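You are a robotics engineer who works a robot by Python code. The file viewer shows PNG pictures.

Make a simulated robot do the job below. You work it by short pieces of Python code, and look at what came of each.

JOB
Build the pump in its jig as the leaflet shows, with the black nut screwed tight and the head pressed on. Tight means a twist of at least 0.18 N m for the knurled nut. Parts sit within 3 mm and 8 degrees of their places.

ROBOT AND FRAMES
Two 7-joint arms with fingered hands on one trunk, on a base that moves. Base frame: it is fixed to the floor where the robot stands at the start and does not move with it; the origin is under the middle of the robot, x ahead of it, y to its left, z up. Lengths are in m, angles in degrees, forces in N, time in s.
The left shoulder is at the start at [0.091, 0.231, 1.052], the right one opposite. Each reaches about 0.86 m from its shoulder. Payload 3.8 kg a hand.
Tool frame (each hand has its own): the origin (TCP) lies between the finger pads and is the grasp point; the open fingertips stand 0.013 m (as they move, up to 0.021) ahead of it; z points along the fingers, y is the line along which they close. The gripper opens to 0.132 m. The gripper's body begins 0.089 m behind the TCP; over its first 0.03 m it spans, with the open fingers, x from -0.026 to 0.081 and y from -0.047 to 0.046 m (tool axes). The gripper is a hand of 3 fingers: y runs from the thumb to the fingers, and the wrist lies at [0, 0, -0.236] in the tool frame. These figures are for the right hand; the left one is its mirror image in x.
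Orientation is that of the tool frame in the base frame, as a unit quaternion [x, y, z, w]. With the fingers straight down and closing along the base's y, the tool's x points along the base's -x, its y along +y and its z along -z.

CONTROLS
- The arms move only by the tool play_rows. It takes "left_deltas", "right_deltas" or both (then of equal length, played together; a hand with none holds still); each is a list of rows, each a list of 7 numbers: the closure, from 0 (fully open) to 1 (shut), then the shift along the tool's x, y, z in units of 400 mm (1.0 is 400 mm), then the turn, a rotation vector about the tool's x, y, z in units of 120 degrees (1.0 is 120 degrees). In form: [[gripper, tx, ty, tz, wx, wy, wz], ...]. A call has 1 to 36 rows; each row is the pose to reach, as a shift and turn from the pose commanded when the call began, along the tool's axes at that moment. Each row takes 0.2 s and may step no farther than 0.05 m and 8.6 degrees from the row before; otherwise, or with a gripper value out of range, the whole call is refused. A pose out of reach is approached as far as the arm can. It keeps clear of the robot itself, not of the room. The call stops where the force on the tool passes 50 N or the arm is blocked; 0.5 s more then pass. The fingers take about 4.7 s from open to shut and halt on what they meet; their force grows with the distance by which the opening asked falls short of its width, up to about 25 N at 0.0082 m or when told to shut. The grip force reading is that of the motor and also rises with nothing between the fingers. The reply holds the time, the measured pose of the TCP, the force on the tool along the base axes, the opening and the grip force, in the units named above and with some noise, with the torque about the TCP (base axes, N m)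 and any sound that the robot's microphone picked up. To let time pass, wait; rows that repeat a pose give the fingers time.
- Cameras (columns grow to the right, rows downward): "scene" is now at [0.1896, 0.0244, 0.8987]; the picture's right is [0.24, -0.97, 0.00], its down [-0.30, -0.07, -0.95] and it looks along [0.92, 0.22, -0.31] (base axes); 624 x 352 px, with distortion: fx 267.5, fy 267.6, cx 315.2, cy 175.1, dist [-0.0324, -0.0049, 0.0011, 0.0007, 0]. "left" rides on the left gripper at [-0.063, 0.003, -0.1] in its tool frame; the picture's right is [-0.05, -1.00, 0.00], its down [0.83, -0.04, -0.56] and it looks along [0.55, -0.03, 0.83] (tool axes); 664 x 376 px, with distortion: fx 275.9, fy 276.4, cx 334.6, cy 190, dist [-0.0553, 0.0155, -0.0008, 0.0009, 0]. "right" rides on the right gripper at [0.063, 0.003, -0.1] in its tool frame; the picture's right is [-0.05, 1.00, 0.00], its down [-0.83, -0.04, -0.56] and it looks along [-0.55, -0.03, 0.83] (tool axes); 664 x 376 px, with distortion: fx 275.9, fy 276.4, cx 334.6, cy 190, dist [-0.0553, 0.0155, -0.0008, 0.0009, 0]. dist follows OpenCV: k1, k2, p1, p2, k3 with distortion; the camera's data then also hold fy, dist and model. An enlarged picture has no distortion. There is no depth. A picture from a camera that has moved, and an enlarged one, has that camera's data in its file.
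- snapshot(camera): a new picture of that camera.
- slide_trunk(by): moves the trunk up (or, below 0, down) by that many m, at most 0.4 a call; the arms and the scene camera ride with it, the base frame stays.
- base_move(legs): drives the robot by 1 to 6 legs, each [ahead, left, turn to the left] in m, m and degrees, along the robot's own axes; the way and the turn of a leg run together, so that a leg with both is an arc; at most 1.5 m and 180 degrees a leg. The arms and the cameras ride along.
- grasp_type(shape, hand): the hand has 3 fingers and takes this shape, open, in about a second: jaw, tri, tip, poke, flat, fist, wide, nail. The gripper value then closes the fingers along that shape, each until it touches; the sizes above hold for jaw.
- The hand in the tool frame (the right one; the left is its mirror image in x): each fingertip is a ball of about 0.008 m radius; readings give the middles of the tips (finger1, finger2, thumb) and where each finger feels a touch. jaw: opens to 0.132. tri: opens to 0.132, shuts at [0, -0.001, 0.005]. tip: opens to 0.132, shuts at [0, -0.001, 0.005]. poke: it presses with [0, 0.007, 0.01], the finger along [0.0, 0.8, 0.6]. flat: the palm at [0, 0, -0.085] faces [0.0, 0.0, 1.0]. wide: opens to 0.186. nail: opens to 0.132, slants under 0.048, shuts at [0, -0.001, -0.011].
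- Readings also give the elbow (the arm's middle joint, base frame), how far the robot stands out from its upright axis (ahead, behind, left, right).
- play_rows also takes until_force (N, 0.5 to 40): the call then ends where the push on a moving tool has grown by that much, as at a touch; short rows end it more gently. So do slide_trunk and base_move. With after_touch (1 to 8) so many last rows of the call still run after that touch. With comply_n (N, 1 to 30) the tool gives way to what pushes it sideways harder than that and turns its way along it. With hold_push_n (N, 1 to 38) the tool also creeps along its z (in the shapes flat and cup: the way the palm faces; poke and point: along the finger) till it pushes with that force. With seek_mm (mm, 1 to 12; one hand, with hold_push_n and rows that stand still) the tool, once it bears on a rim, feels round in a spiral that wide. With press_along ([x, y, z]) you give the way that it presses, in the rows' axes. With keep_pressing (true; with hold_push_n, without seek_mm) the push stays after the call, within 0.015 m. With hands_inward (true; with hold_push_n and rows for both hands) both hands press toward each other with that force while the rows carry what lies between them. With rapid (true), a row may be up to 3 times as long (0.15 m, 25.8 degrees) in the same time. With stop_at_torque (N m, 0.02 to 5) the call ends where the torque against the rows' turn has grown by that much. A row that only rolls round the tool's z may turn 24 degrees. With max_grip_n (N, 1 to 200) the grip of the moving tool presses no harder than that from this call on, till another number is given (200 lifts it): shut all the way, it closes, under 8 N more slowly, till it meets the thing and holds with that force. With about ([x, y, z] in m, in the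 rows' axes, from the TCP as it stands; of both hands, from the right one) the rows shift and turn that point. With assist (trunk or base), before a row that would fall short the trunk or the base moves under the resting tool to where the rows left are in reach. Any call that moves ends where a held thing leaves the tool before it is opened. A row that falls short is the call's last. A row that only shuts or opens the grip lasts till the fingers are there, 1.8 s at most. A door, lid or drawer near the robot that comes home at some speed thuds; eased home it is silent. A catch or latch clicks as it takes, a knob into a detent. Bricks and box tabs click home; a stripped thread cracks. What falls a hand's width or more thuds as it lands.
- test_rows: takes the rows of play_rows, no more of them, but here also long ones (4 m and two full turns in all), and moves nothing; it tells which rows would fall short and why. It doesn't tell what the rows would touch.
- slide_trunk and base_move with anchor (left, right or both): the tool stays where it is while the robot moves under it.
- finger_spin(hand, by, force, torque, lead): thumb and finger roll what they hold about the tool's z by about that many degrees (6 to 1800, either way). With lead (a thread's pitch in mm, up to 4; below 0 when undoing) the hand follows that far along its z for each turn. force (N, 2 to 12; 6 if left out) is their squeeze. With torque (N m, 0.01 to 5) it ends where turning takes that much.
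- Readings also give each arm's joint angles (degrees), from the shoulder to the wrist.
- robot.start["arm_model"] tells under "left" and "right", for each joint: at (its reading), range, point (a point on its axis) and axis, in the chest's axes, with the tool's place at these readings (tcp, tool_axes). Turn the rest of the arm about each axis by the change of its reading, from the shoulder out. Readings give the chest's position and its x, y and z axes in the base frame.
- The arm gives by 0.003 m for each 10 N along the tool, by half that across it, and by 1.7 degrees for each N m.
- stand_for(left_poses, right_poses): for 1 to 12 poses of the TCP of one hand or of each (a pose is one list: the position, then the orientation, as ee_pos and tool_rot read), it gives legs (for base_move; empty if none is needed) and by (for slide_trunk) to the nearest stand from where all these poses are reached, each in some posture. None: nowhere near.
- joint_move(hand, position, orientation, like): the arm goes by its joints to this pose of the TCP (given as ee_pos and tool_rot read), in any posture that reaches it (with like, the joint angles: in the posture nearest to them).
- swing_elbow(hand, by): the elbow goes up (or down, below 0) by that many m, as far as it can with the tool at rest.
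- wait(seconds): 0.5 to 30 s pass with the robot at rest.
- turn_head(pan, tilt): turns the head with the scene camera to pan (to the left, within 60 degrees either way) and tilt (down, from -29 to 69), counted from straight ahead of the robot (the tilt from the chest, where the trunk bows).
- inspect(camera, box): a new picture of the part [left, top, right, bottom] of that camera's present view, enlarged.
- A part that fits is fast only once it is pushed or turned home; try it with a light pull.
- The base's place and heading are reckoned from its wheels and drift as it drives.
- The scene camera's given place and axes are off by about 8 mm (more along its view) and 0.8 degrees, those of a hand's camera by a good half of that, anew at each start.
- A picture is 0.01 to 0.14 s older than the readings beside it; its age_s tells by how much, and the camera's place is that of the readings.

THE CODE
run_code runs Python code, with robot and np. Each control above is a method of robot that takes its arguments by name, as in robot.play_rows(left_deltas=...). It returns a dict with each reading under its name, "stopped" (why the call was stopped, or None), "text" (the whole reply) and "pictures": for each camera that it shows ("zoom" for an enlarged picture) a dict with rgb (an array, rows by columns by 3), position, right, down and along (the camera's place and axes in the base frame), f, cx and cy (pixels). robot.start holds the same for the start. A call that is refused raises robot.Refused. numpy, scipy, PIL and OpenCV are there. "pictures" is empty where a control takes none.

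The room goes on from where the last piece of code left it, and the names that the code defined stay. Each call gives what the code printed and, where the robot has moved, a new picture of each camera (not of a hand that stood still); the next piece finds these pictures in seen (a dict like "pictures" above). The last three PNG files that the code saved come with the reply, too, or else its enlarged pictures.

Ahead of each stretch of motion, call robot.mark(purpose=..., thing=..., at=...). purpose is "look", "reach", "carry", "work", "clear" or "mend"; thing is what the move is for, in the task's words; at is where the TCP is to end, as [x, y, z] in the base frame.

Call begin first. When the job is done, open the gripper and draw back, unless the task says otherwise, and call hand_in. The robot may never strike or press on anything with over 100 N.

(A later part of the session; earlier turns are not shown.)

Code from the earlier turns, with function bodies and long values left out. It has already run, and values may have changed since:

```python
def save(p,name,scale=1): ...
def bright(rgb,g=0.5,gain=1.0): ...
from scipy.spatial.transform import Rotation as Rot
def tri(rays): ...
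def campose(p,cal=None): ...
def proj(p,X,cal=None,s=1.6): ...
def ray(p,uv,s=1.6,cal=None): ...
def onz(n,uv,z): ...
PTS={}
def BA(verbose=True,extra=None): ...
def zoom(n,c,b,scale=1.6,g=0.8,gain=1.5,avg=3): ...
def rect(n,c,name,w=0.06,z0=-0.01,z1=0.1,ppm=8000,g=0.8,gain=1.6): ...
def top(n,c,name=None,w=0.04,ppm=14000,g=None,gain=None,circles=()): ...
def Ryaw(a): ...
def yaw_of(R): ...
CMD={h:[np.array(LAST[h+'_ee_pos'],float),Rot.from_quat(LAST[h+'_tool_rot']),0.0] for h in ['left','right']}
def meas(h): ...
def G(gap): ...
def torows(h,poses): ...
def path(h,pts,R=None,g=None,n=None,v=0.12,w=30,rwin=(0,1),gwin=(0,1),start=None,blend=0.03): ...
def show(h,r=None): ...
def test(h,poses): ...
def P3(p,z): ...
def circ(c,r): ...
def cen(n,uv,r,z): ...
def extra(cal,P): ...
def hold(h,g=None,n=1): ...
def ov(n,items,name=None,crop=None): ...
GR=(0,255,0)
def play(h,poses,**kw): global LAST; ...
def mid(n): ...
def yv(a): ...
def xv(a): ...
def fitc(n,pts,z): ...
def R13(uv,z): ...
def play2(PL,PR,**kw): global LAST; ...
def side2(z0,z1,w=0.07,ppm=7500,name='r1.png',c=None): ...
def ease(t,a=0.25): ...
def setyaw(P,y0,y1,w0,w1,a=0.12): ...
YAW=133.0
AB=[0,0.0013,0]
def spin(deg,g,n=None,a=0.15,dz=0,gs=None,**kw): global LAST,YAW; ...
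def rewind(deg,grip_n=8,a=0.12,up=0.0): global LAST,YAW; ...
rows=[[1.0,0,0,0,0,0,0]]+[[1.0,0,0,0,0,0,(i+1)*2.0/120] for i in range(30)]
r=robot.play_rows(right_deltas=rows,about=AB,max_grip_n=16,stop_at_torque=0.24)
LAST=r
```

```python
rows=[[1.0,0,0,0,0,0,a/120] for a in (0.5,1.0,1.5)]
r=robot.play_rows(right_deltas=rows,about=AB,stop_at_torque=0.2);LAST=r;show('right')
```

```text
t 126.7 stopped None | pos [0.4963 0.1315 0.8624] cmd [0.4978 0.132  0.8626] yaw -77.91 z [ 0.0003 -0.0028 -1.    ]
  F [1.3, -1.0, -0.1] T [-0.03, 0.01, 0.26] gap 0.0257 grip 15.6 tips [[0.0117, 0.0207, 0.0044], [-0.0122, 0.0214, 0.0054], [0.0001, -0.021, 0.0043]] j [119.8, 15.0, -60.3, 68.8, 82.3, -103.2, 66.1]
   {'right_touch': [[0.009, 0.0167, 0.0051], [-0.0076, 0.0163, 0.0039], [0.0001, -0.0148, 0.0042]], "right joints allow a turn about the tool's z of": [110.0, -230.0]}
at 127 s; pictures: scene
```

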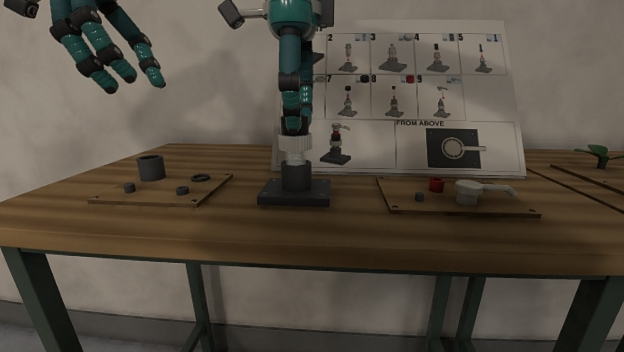

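```python
CMD['right']=[np.array([0.4964,0.1316,0.8624]),Rot.from_rotvec([-0.003,0,0])*Ryaw(-78.0),1.0]
robot.mark(purpose='clear',thing='black nut',at=[0.4964,0.1316,0.92])
r=play('right',hold('right',G(0.043)))
t=PTS['red']-0.0024*yv(-105)+[-0.001,-0.001,0]
robot.mark(purpose='reach',thing='red sleeve',at=[t[0],t[1],0.784])
c=CMD['right'][0]
PR=path('right',[P3(c,0.945),P3(t,0.90),P3(t,0.808)],Ryaw(-105),G(0.028),v=0.10,rwin=(0.3,0.8),gwin=(0.4,0.8),blend=[0.028,0.05])
r=play('right',PR)
zoom('f1','right',[240,80,440,220]);zoom('f2','scene',[380,120,520,215]);print(mid('f1'))
ov('f1',[(P3(mid('f1')+0.0024*yv(-105),0.7806),0.0092,GR)],'o1.png');
```

```text
t 127.8 stopped None | pos [0.4975 0.131  0.861 ] cmd [0.4964 0.1316 0.8624] yaw -78.39 z [ 0.0003 -0.0028 -1.    ]
  F [0.7, 0.8, 0.2] T [0.01, 0.0, -0.01] gap 0.0425 grip 0.1 tips [[0.0115, 0.0296, 0.0049], [-0.012, 0.029, 0.0062], [0.0008, -0.0313, 0.0048]] j [119.8, 14.9, -60.3, 68.8, 82.2, -103.3, 66.6]
   {'left_mean force': [0.14, 0.27, -0.08], 'right_mean force': [0.21, -0.18, 0.23], "right joints allow a turn about the tool's z of": [110.0, -230.0]}
t 131.8 stopped None | pos [ 0.5414 -0.0504  0.806 ] cmd [ 0.5423 -0.0507  0.808 ] yaw -105.37 z [-0.0028  0.0004 -1.    ]
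  F [-0.8, 0.6, -0.1] T [0.02, -0.01, -0.01] gap 0.0274 grip 0.0 tips [[0.0118, 0.0218, 0.006], [-0.0127, 0.0225, 0.0049], [0.0001, -0.023, 0.0032]] j [112.7, 45.1, -71.1, 89.5, 89.6, -91.8, 84.6]
   {"right joints allow a turn about the tool's z of": [80.0, -250.0]}
[ 0.5436 -0.051   0.8018]
at 132 s; pictures: scene, right, f1.png, f2.png, o1.png
```

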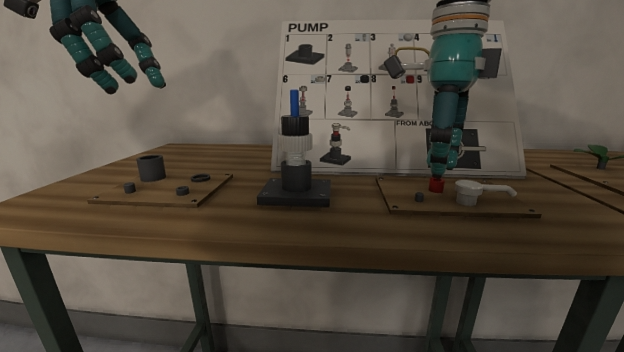

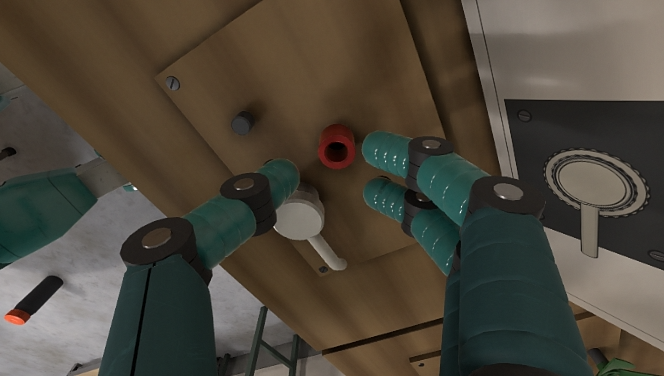

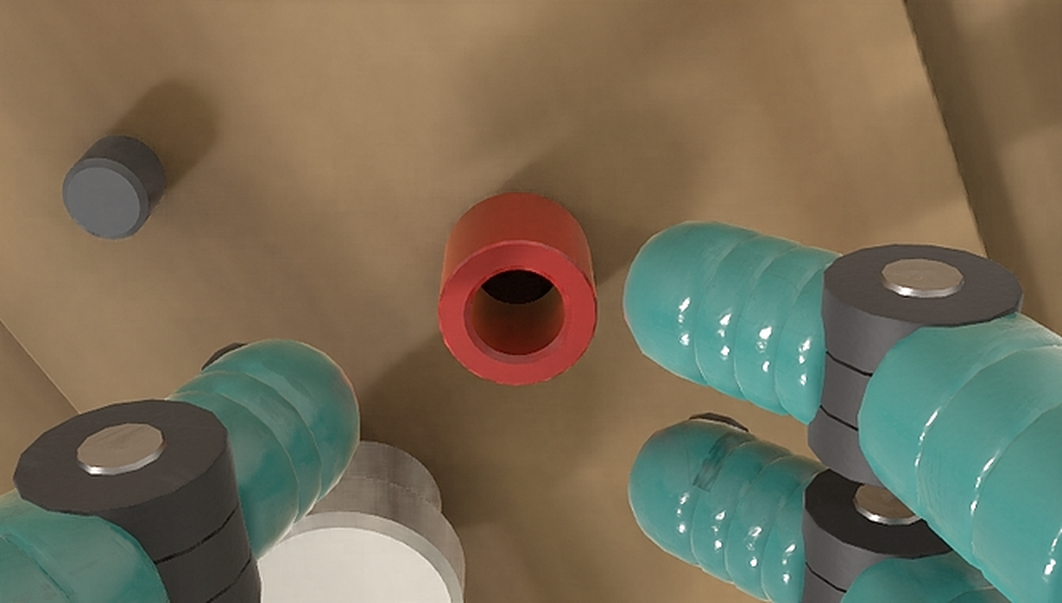

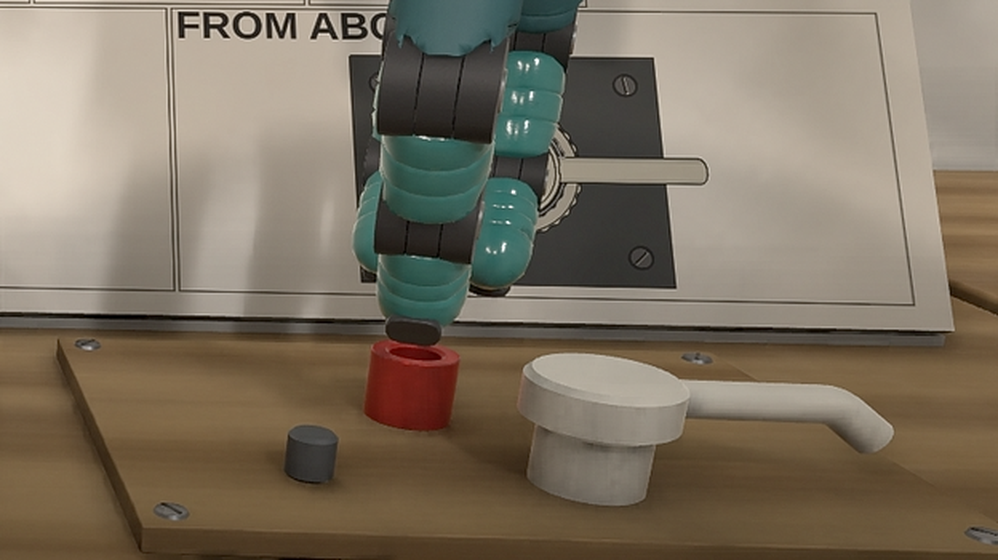

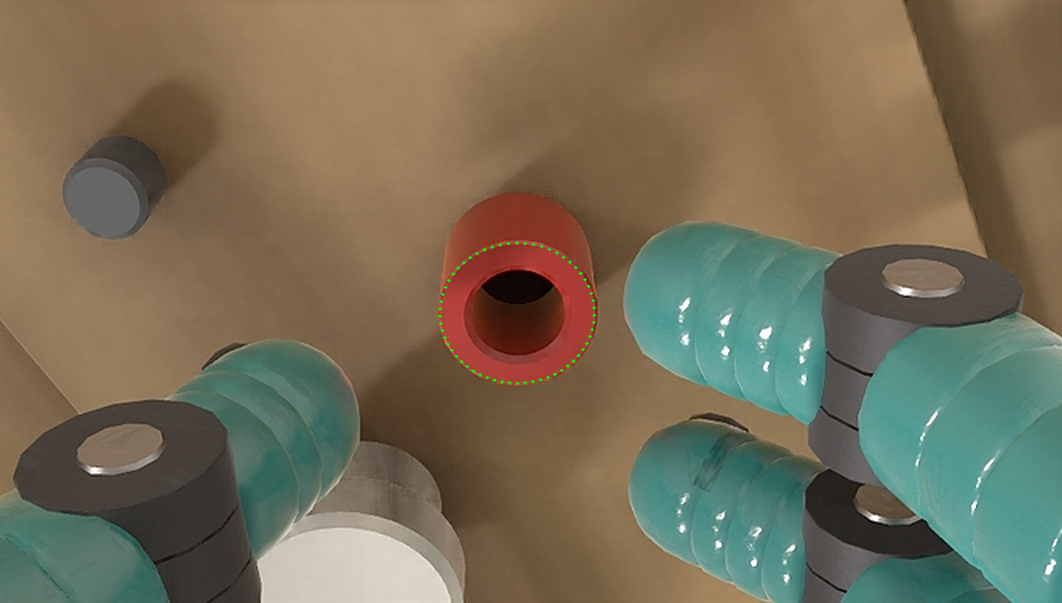

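```python
t=CMD['right'][0]
r=play('right',path('right',[P3(t,0.7832)],None,G(0.021),n=5),until_force=3)
if not r['stopped']:
    r=play('right',hold('right',1.0),max_grip_n=5)
zoom('g1','right',[260,110,410,230]);zoom('g2','scene',[385,145,490,215]);print(mid('g1'))
```

```text
t 133.5 stopped None | pos [ 0.5421 -0.052   0.7834] cmd [ 0.5423 -0.0507  0.7832] yaw -105.27 z [-0.0028  0.0004 -1.    ]
  F [0.1, -0.5, -0.8] T [0.0, 0.0, 0.01] gap 0.022 grip 0.0 tips [[0.0121, 0.0195, 0.0052], [-0.0118, 0.0184, 0.0052], [-0.0002, -0.0189, 0.0036]] j [110.5, 44.6, -71.9, 89.6, 87.5, -89.9, 84.6]
   {"right joints allow a turn about the tool's z of": [90.0, -250.0]}
t 134.8 stopped None | pos [ 0.5421 -0.0522  0.7835] cmd [ 0.5423 -0.0507  0.7832] yaw -105.37 z [-0.0028  0.0004 -1.    ]
  F [-0.1, 0.0, 0.1] T [0.0, -0.01, 0.03] gap 0.0112 grip 5.3 tips [[0.0112, 0.0148, 0.0044], [-0.0127, 0.0117, 0.0051], [-0.0003, -0.0136, 0.0035]] j [110.5, 44.6, -71.9, 89.6, 87.5, -89.9, 84.6]
   {'left_mean force': [0.21, 0.05, -0.17], 'right_mean force': [0.03, 0.1, -0.17], 'right_touch': [[0.0078, 0.0102, 0.0049], [-0.0059, 0.0087, 0.0045], [0.0009, -0.0063, 0.0039]], "right joints allow a turn about the tool's z of": [90.0, -250.0]}
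[ 0.5421 -0.0517  0.7776]
at 135 s; pictures: scene, right, g1.png, g2.png
```

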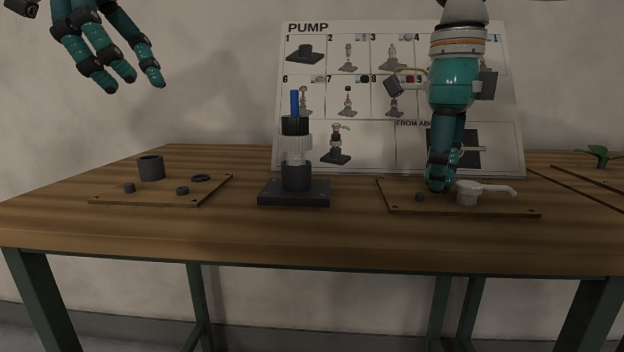

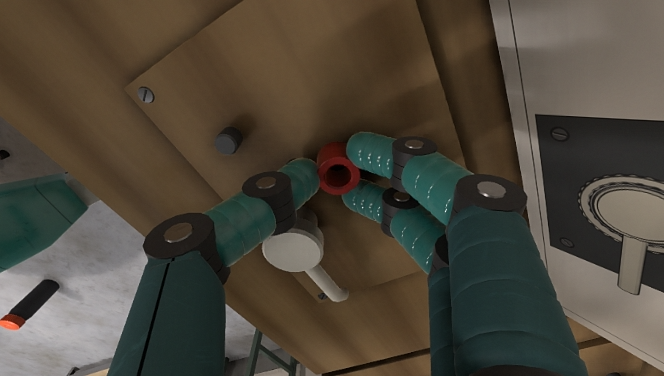

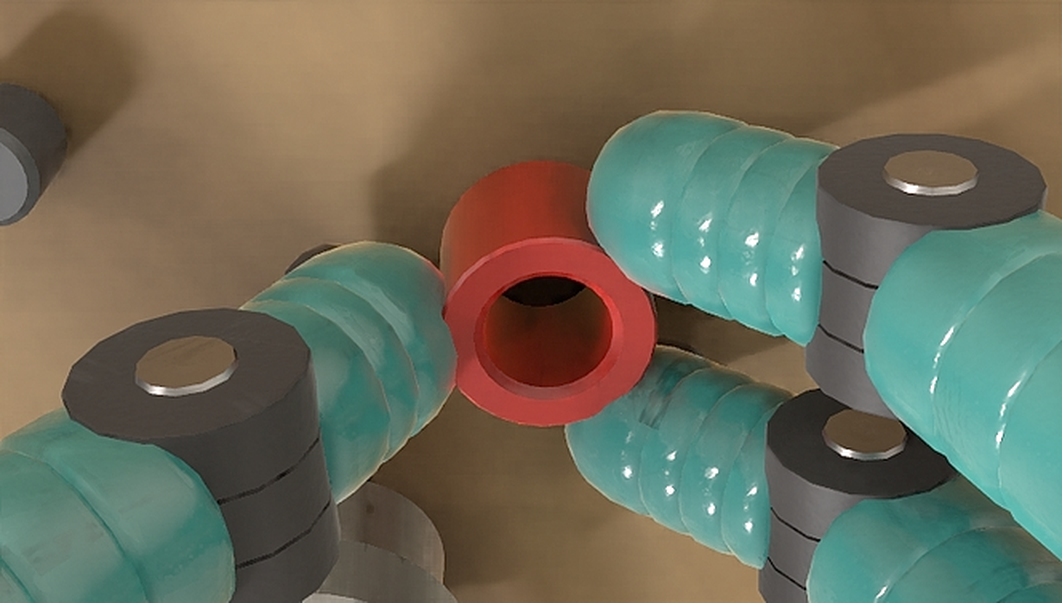

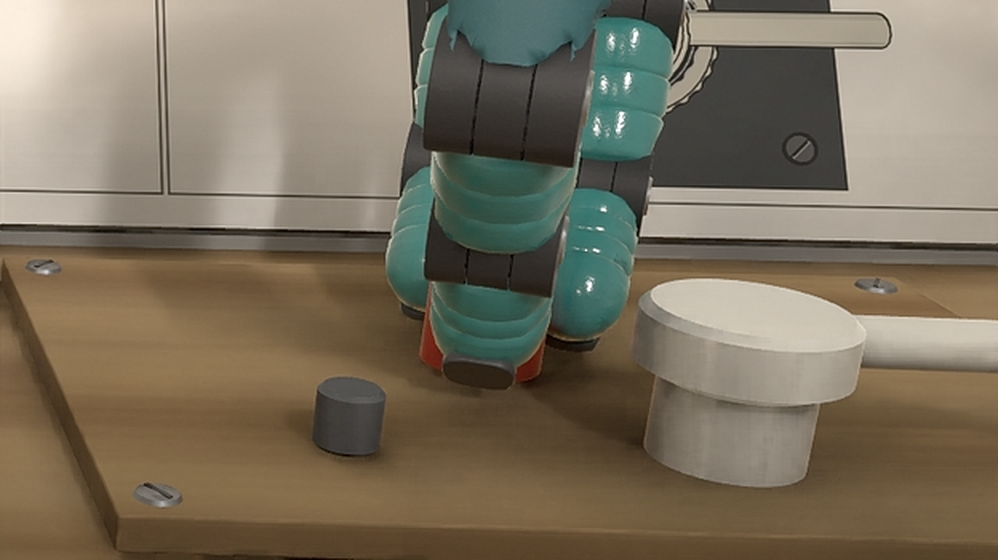

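```python
t=np.array([0.4963,0.1328,0]);c=CMD['right'][0]
robot.mark(purpose='carry',thing='red sleeve',at=[t[0],t[1],0.884])
r=play('right',path('right',[P3(c,0.935),P3(t,0.94),P3(t,0.9195)],v=0.095,blend=[0.08,0.018]))
zoom('h1','right',[260,110,410,230]);side2(0.87,0.93,w=0.05,ppm=11000);print(mid('h1'))
```

```text
t 138.7 stopped None | pos [0.4972 0.1329 0.9189] cmd [0.4963 0.1328 0.9195] yaw -105.37 z [ 0.0048  0.0036 -1.    ]
  F [-0.8, 0.2, 0.4] T [-0.01, 0.01, -0.02] gap 0.0102 grip 4.6 tips [[0.0112, 0.0148, 0.0044], [-0.0127, 0.0117, 0.0051], [-0.0003, -0.0136, 0.0035]] j [130.9, 18.0, -68.1, 65.9, 95.5, -100.0, 92.8]
   {'right_touch': [[0.0085, 0.0097, 0.0052], [-0.0056, 0.009, 0.005], [0.0011, -0.0064, 0.0036]], "right joints allow a turn about the tool's z of": [80.0, -260.0]}
[0.4983 0.1335 0.913 ]
at 139 s; pictures: scene, right, h1.png, r1.png
```

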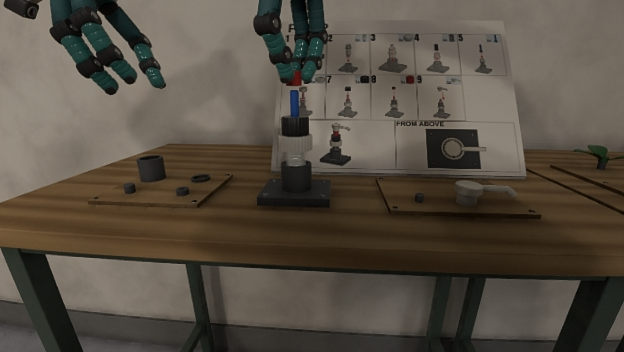

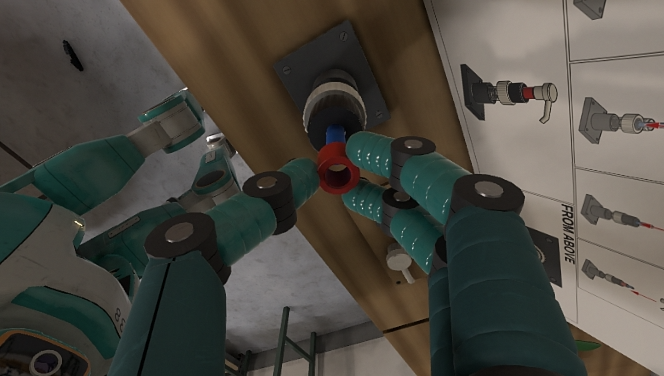

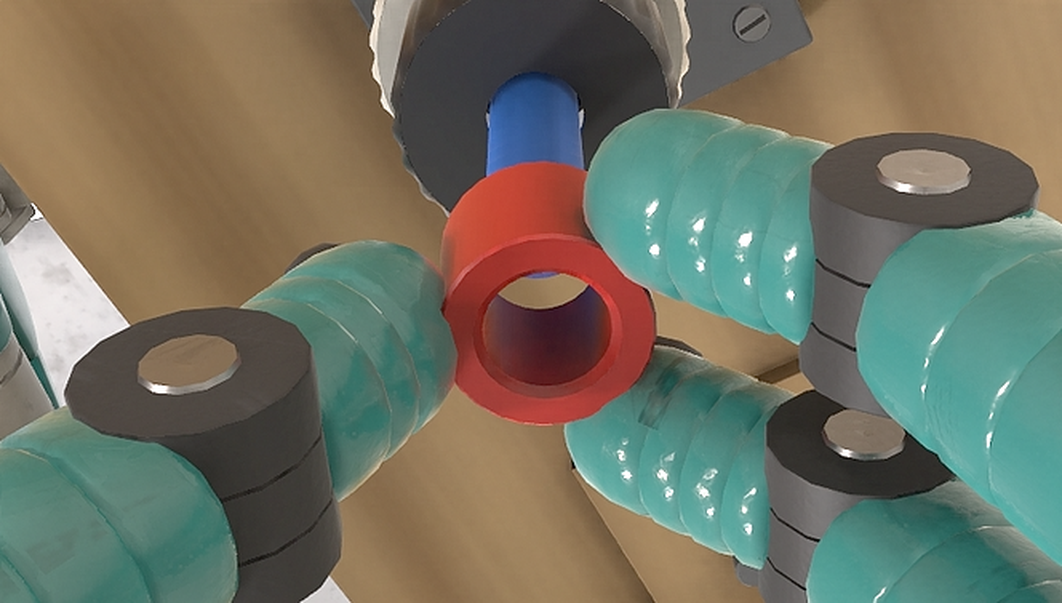

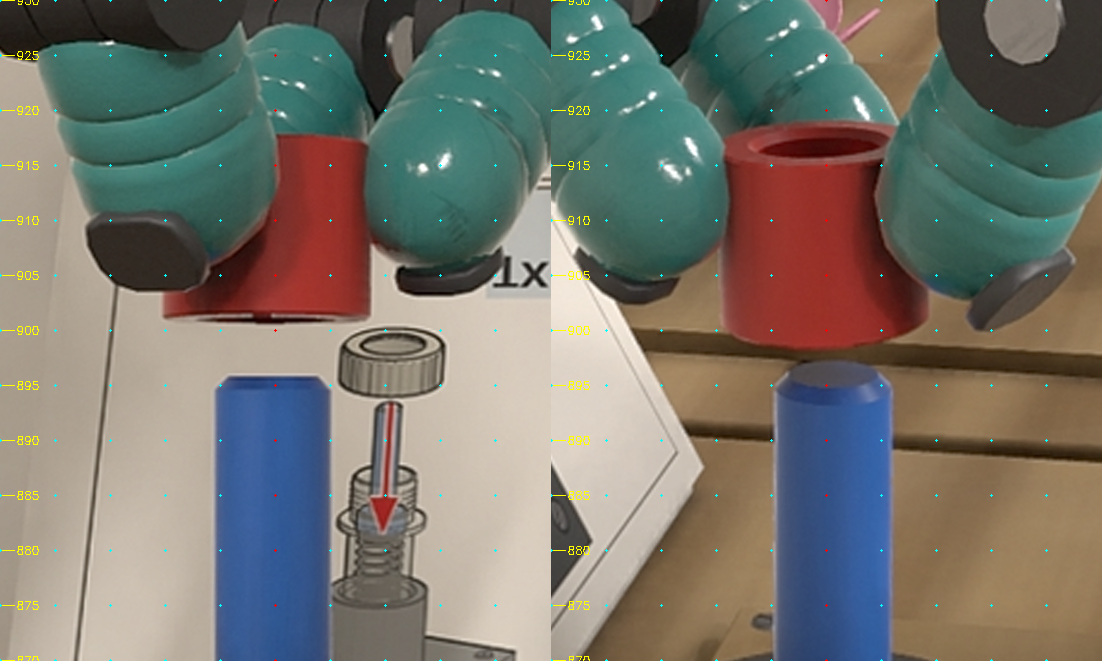

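```python
t=CMD['right'][0]-0.0005*yv(19)-0.0002*xv(19)
r=play('right',path('right',[P3(t,0.917),P3(t,0.8828)],n=10,blend=0.001),until_force=2.5)
zoom('i1','right',[260,110,410,230]);side2(0.85,0.91,w=0.05,ppm=11000);print(mid('i1'))
```

```text
t 141.0 stopped None | pos [0.4956 0.1326 0.8825] cmd [0.4963 0.1323 0.8828] yaw -105.37 z [ 0.0048  0.0036 -1.    ]
  F [0.7, 0.2, 1.6] T [0.0, -0.03, 0.0] gap 0.0093 grip 5.4 tips [[0.0122, 0.0133, 0.0044], [-0.0127, 0.0117, 0.0051], [0.0003, -0.0142, 0.0036]] j [128.5, 18.4, -71.0, 68.4, 94.7, -96.4, 93.8]
   {'right_touch': [[0.008, 0.0096, 0.0049], [-0.0059, 0.0083, 0.0048], [0.0009, -0.0073, 0.0045]], "right joints allow a turn about the tool's z of": [80.0, -260.0]}
[0.497  0.1335 0.877 ]
at 141 s; pictures: scene, right, i1.png, r1.png
```

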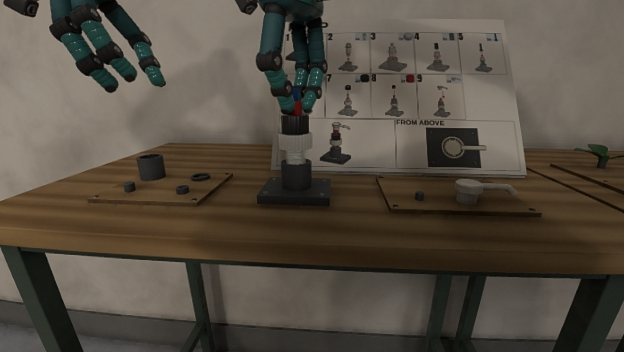

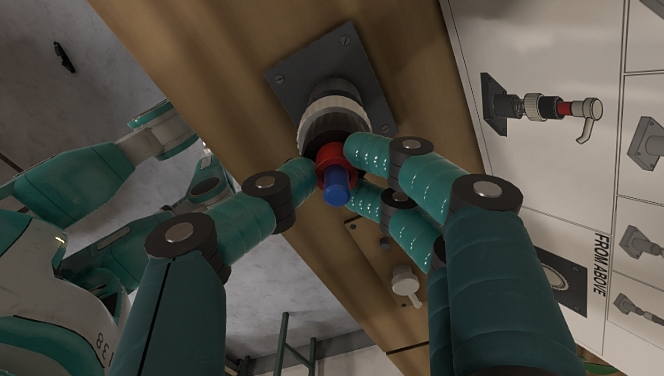

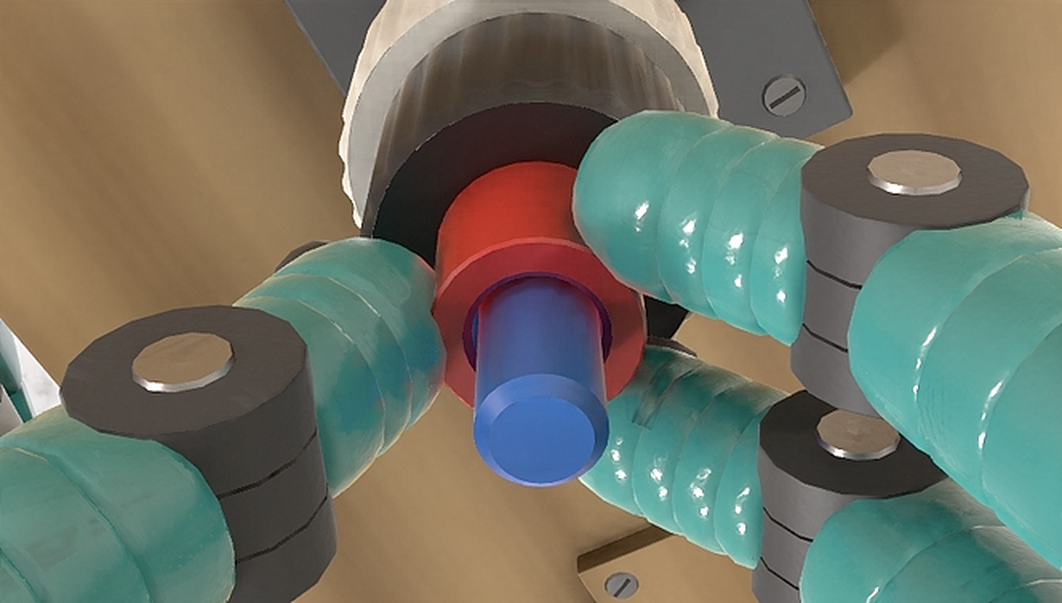

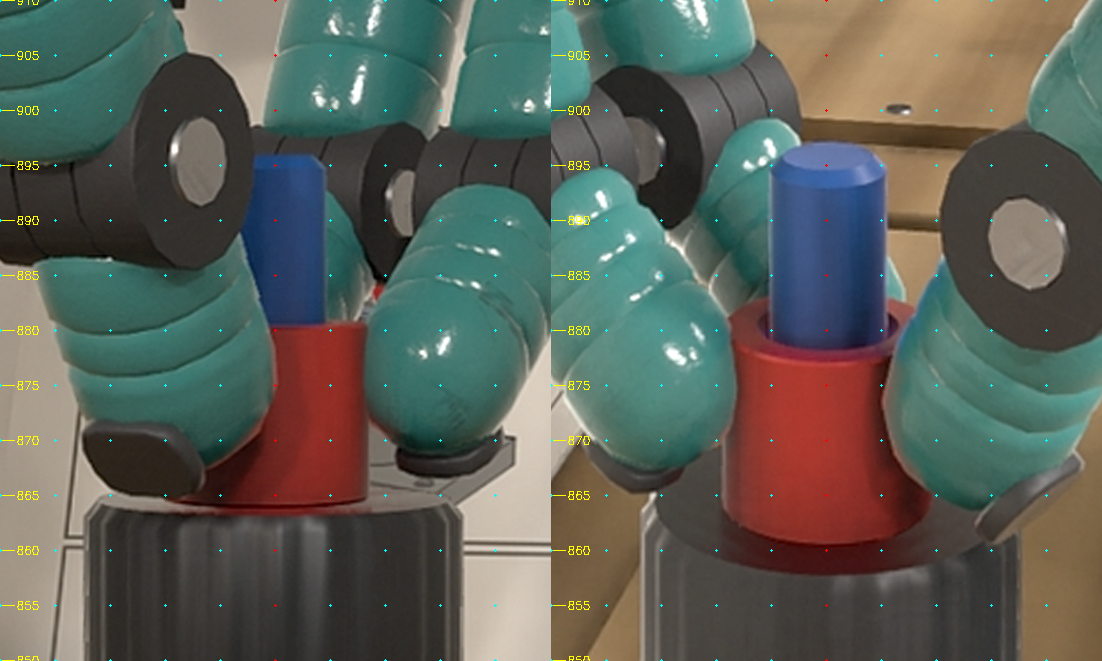

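```python
hd=onz('Y3',cen('Y3',(442.5,197),0.0135,0.7893),0.7893);print('head',hd,PTS['head'])
s1=onz('Y3',((366+420)/2,(305+345)/2),0.7845);s2=onz('Y3',((300+350)/2,(460+497)/2),0.784)
print('spout',np.degrees(np.arctan2(*(s2-hd)[[1,0]])),np.degrees(np.arctan2(*(s2-s1)[[1,0]])))
robot.mark(purpose='clear',thing='red sleeve',at=[0.4963,0.1323,0.92])
r=play('right',hold('right',G(0.024)))
t=(hd+PTS['head'])/2-0.0014*yv(-80.5)+[-0.0005,0.0005,0]
robot.mark(purpose='reach',thing='head',at=[t[0],t[1],0.791])
c=CMD['right'][0]
PR=path('right',[P3(c,0.945),P3(t,0.90),P3(t,0.816)],Ryaw(-80.5),G(0.042),v=0.10,rwin=(0.3,0.8),gwin=(0.1,0.7),blend=[0.028,0.05])
r=play('right',PR)
zoom('j1','right',[230,90,440,250]);zoom('j2','scene',[400,120,540,215]);print(mid('j1'))
ov('j1',[(P3(mid('j1')+0.0014*yv(-80.5),0.7893),0.0135,GR)],'o1.png');
```

```text
head [ 0.5134 -0.08    0.7893] [ 0.5117 -0.0795  0.7893]
spout -80.9366221307318 -80.54154645672287
t 142.1 stopped None | pos [0.496  0.1327 0.8834] cmd [0.4963 0.1323 0.8828] yaw -105.37 z [ 0.0048  0.0036 -1.    ]
  F [0.2, 0.2, 0.1] T [-0.01, 0.0, 0.0] gap 0.0225 grip 0.0 tips [[0.0114, 0.02, 0.005], [-0.0118, 0.02, 0.0054], [0.0003, -0.0209, 0.0045]] j [128.4, 18.4, -71.0, 68.4, 94.7, -96.4, 93.8]
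   {'left_mean force': [-0.05, -0.08, 0.0], 'right_mean force': [-0.09, 0.01, 0.86], "right joints allow a turn about the tool's z of": [80.0, -260.0]}
t 145.9 stopped None | pos [ 0.5097 -0.0801  0.815 ] cmd [ 0.5107 -0.0795  0.816 ] yaw -80.92 z [ 0.0028  0.0002 -1.    ]
  F [-0.6, 0.0, 0.2] T [-0.02, -0.01, -0.01] gap 0.0411 grip 0.1 tips [[0.0115, 0.0289, 0.005], [-0.0117, 0.0282, 0.0062], [0.0005, -0.0302, 0.0042]] j [110.4, 51.8, -68.2, 100.9, 89.9, -93.3, 64.6]
   {"right joints allow a turn about the tool's z of": [100.0, -230.0]}
[ 0.5113 -0.077   0.8107]
at 146 s; pictures: scene, right, j1.png, j2.png, o1.png
```

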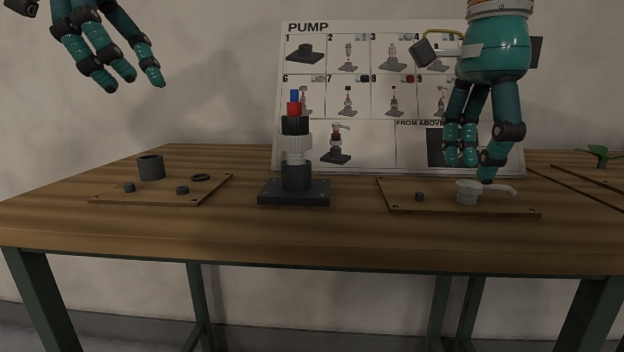

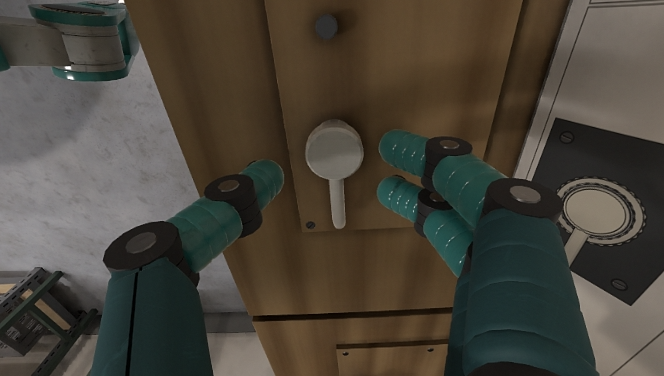

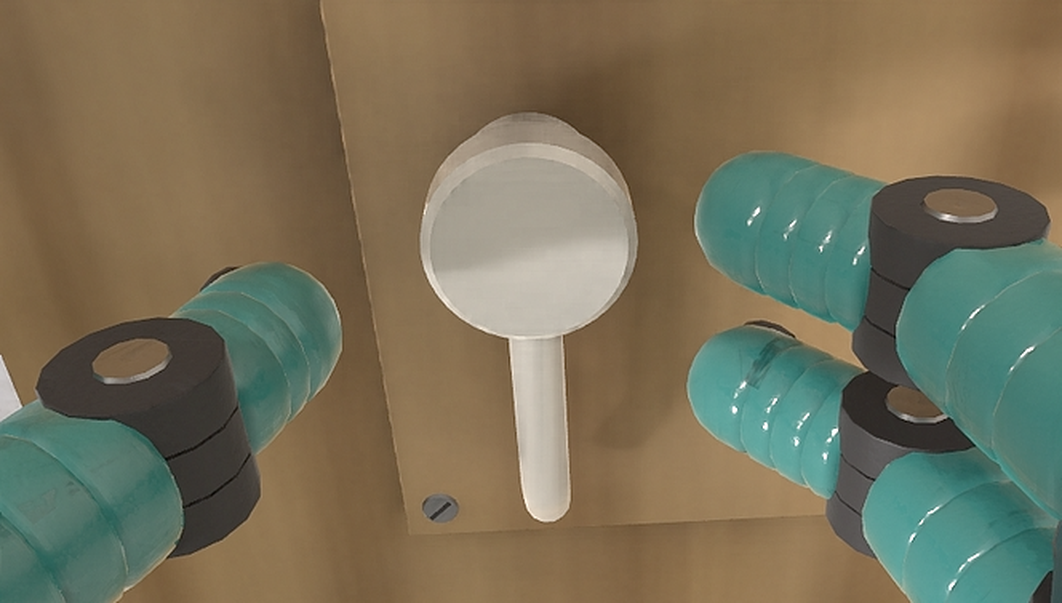

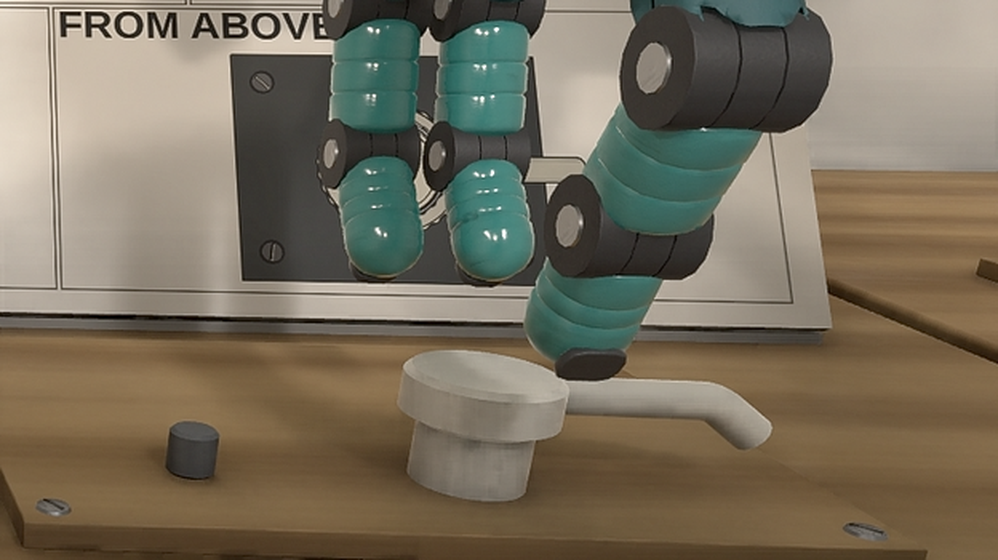

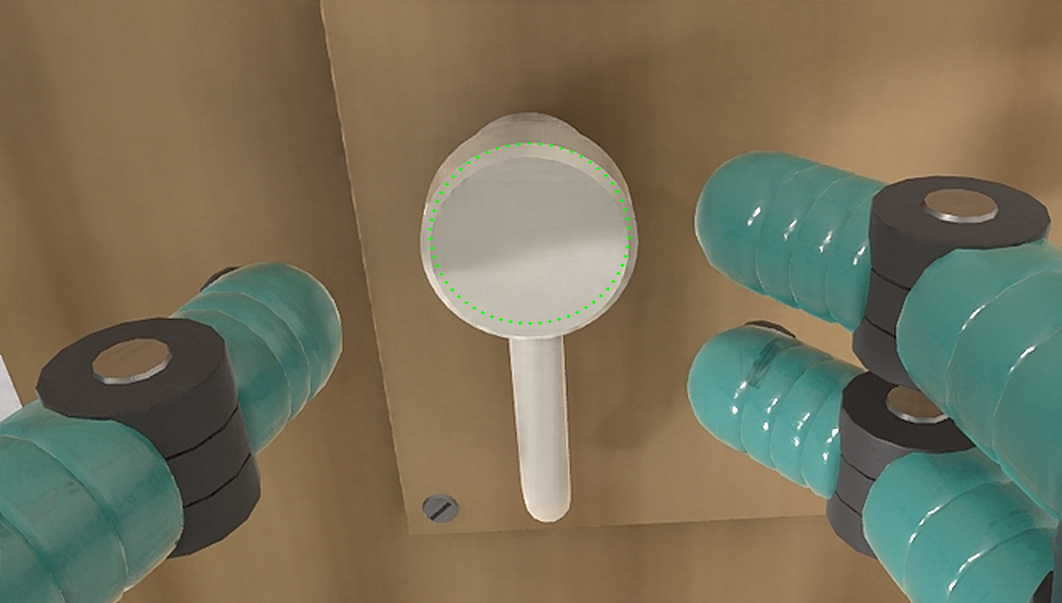

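```python
t=CMD['right'][0]+0.0013*xv(-80.5)
r=play('right',path('right',[P3(t,0.808),P3(t,0.791)],None,G(0.036),n=5,blend=0.004))
r=play('right',hold('right',1.0),max_grip_n=18)
zoom('k1','right',[230,100,440,270]);zoom('k2','scene',[420,145,530,215]);print(mid('k1'))
```

```text
t 147.2 stopped None | pos [ 0.5094 -0.0801  0.7908] cmd [ 0.5109 -0.0807  0.791 ] yaw -80.92 z [ 0.0028  0.0002 -1.    ]
  F [-0.5, -0.3, 0.4] T [0.01, 0.02, -0.01] gap 0.0354 grip 0.1 tips [[0.0116, 0.0264, 0.0048], [-0.0117, 0.0262, 0.0047], [-0.0008, -0.0269, 0.0037]] j [108.0, 51.3, -69.3, 100.9, 87.5, -91.4, 64.4]
   {"right joints allow a turn about the tool's z of": [110.0, -230.0]}
t 148.6 stopped None | pos [ 0.5095 -0.0803  0.791 ] cmd [ 0.5109 -0.0807  0.791 ] yaw -80.92 z [ 0.0028  0.0002 -1.    ]
  F [-0.3, 0.3, -0.2] T [-0.01, 0.05, 0.0] gap 0.0234 grip 13.0 tips [[0.0118, 0.0184, 0.0046], [-0.0122, 0.0192, 0.0049], [-0.0003, -0.0194, 0.0046]] j [108.0, 51.3, -69.3, 100.9, 87.5, -91.4, 64.4]
   {'left_mean force': [0.37, -0.1, 0.02], 'right_mean force': [0.34, 0.33, 0.01], 'right_touch': [[0.0074, 0.014, 0.0044], [-0.0083, 0.0144, 0.0052], [-0.0002, -0.0128, 0.0033]], "right joints allow a turn about the tool's z of": [110.0, -230.0]}
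[ 0.511  -0.0805  0.7845]
at 149 s; pictures: scene, right, k1.png, k2.png
```

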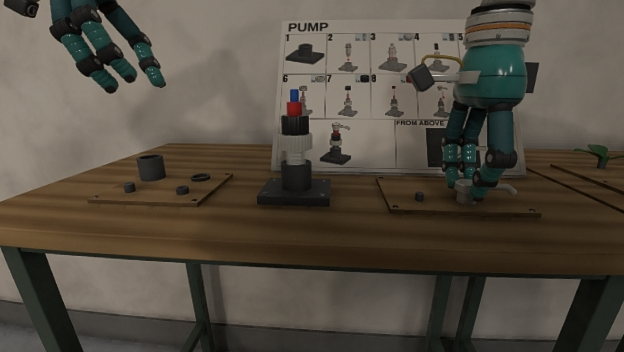

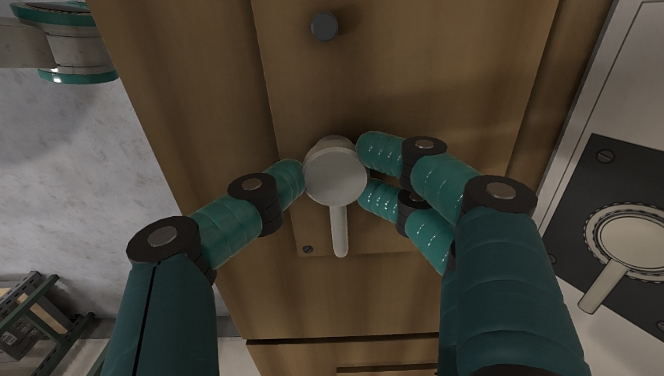

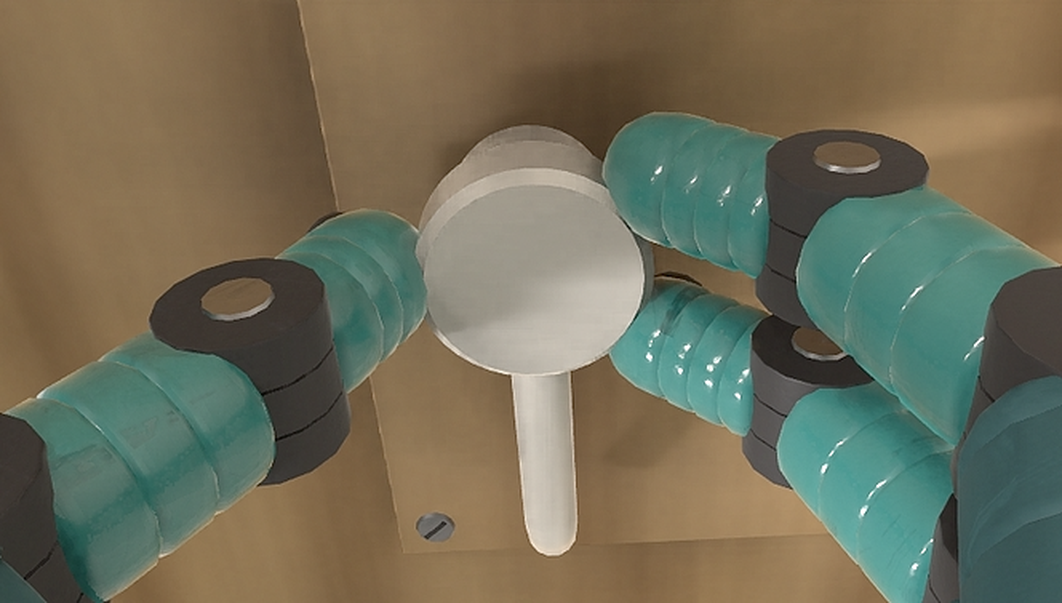

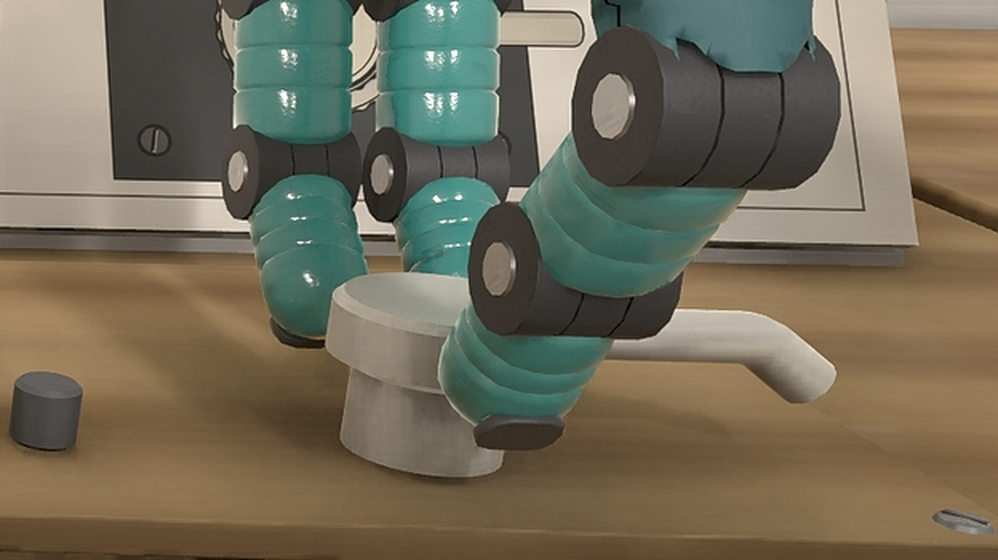

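```python
t=np.array([0.4974,0.1323,0]);c=CMD['right'][0]
robot.mark(purpose='carry',thing='head',at=[t[0],t[1],0.907])
r=play('right',path('right',[P3(c,0.943),P3(t,0.947),P3(t,0.9265)],v=0.10,blend=[0.085,0.018]))
zoom('l1','right',[230,100,440,270]);side2(0.87,0.93,w=0.05,ppm=11000);print(mid('l1'))
side2(0.795,0.83,w=0.05,ppm=11000,name='r2.png')
```

```text
t 152.5 stopped None | pos [0.4984 0.1333 0.9274] cmd [0.4974 0.1323 0.9265] yaw -80.92 z [ 0.0028  0.0002 -1.    ]
  F [0.6, 0.5, 0.2] T [0.01, 0.0, -0.01] gap 0.0238 grip 12.8 tips [[0.0129, 0.0197, 0.0042], [-0.0122, 0.0192, 0.0049], [-0.0003, -0.0194, 0.0046]] j [133.7, 18.7, -71.6, 64.9, 99.4, -98.3, 67.5]
   {'right_touch': [[0.0083, 0.0144, 0.0038], [-0.0077, 0.0141, 0.0052], [-0.0006, -0.0127, 0.0039]], "right joints allow a turn about the tool's z of": [110.0, -240.0]}
[0.4998 0.1333 0.9217]
at 153 s; pictures: scene, right, l1.png, r1.png, r2.png
```

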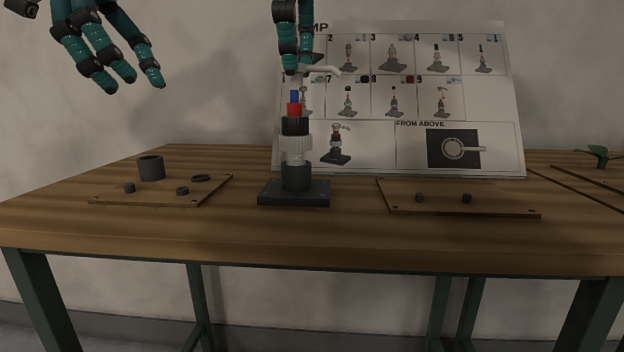

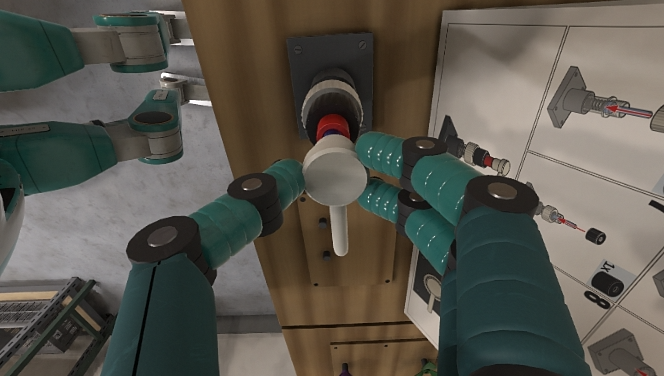

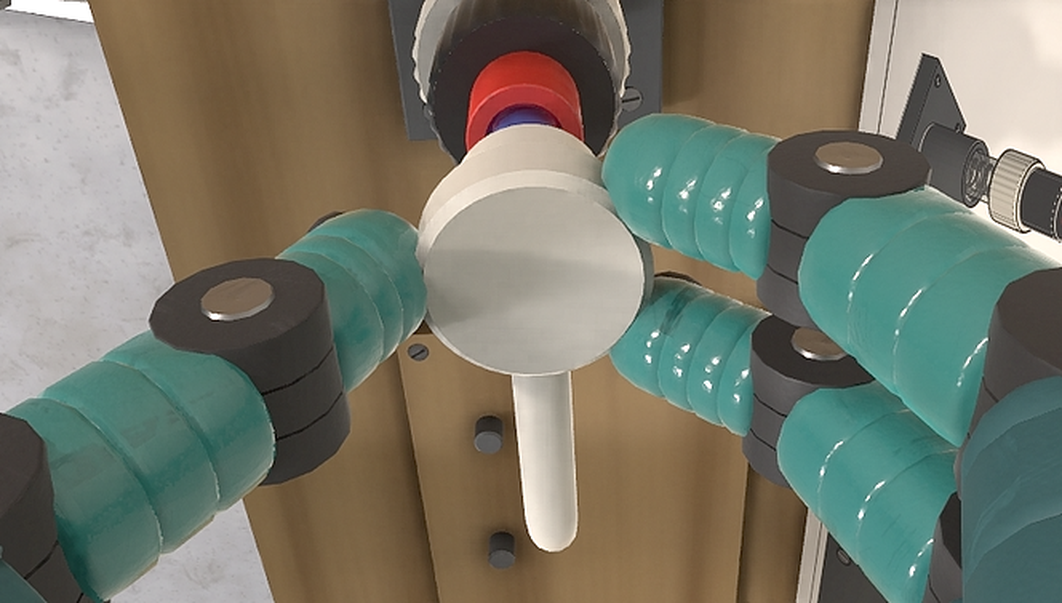

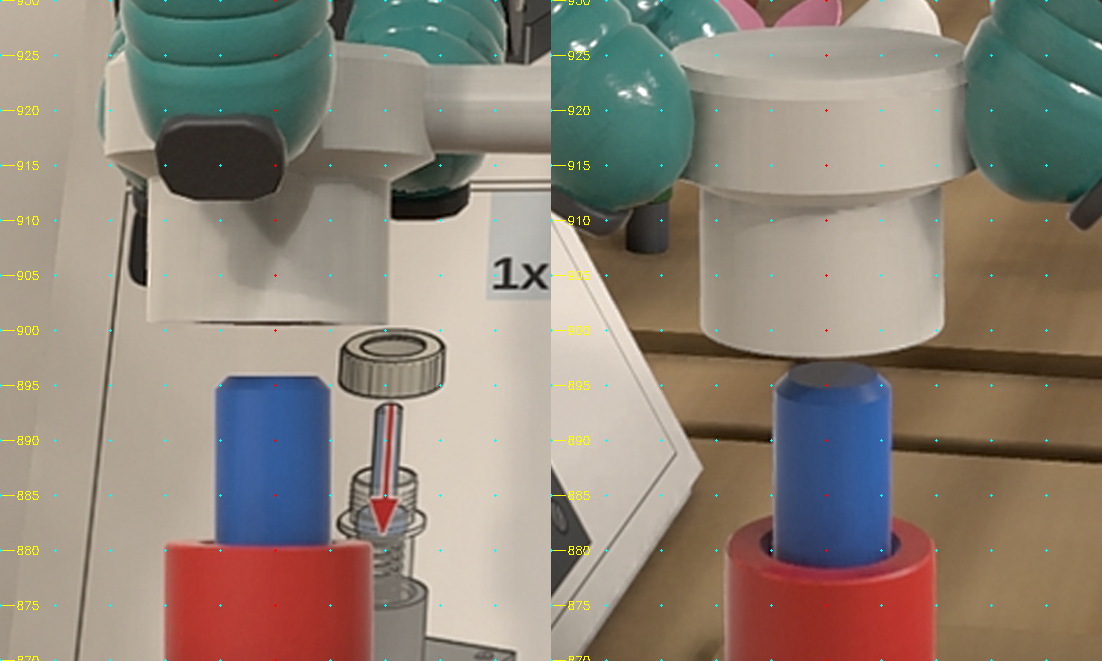

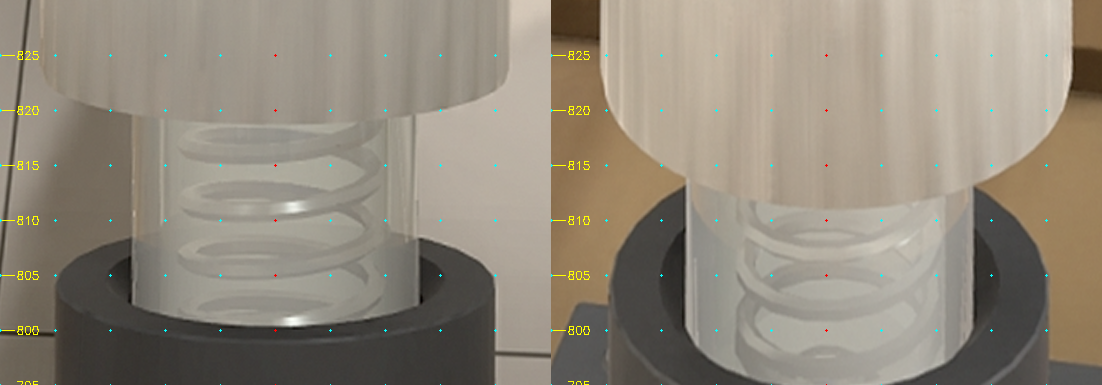

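```python
t=CMD['right'][0]-0.0004*yv(19)-0.0005*xv(19)
r=play('right',path('right',[P3(t,0.9245),P3(t,0.905)],n=9,blend=0.001),until_force=5)
zoom('m1','right',[230,100,440,270]);side2(0.865,0.925,w=0.05,ppm=11000);print(mid('m1'))
side2(0.795,0.83,w=0.05,ppm=11000,name='r2.png')
```

```text
t 154.4 stopped stopped in row 7 (right hand): the force on the tool changed by as much as was asked; the commanded pose now lies on the row's line, as far along as the tool got | pos [0.4973 0.1339 0.9147] cmd [0.4971 0.1318 0.9147] yaw -80.92 z [ 0.0028  0.0002 -1.    ]
  F [0.0, 0.1, 0.4] T [-0.04, 0.02, -0.02] gap 0.0235 grip 18.3 tips [[0.0129, 0.0197, 0.0042], [-0.0122, 0.0192, 0.0049], [0.0005, -0.0187, 0.0034]] j [132.5, 18.7, -71.8, 66.0, 98.5, -97.6, 68.1]
   {'right_touch': [[0.008, 0.0138, 0.0033], [-0.0093, 0.0147, 0.0046], [0.0005, -0.0125, 0.004]], "right joints allow a turn about the tool's z of": [100.0, -240.0], 'stopped in row 7 (right hand)': "the force on the tool changed by as much as was asked; the commanded pose now lies on the row's line, as far along as the tool got"}
[0.4985 0.1342 0.9097]
at 154 s; pictures: scene, right, m1.png, r1.png, r2.png
```

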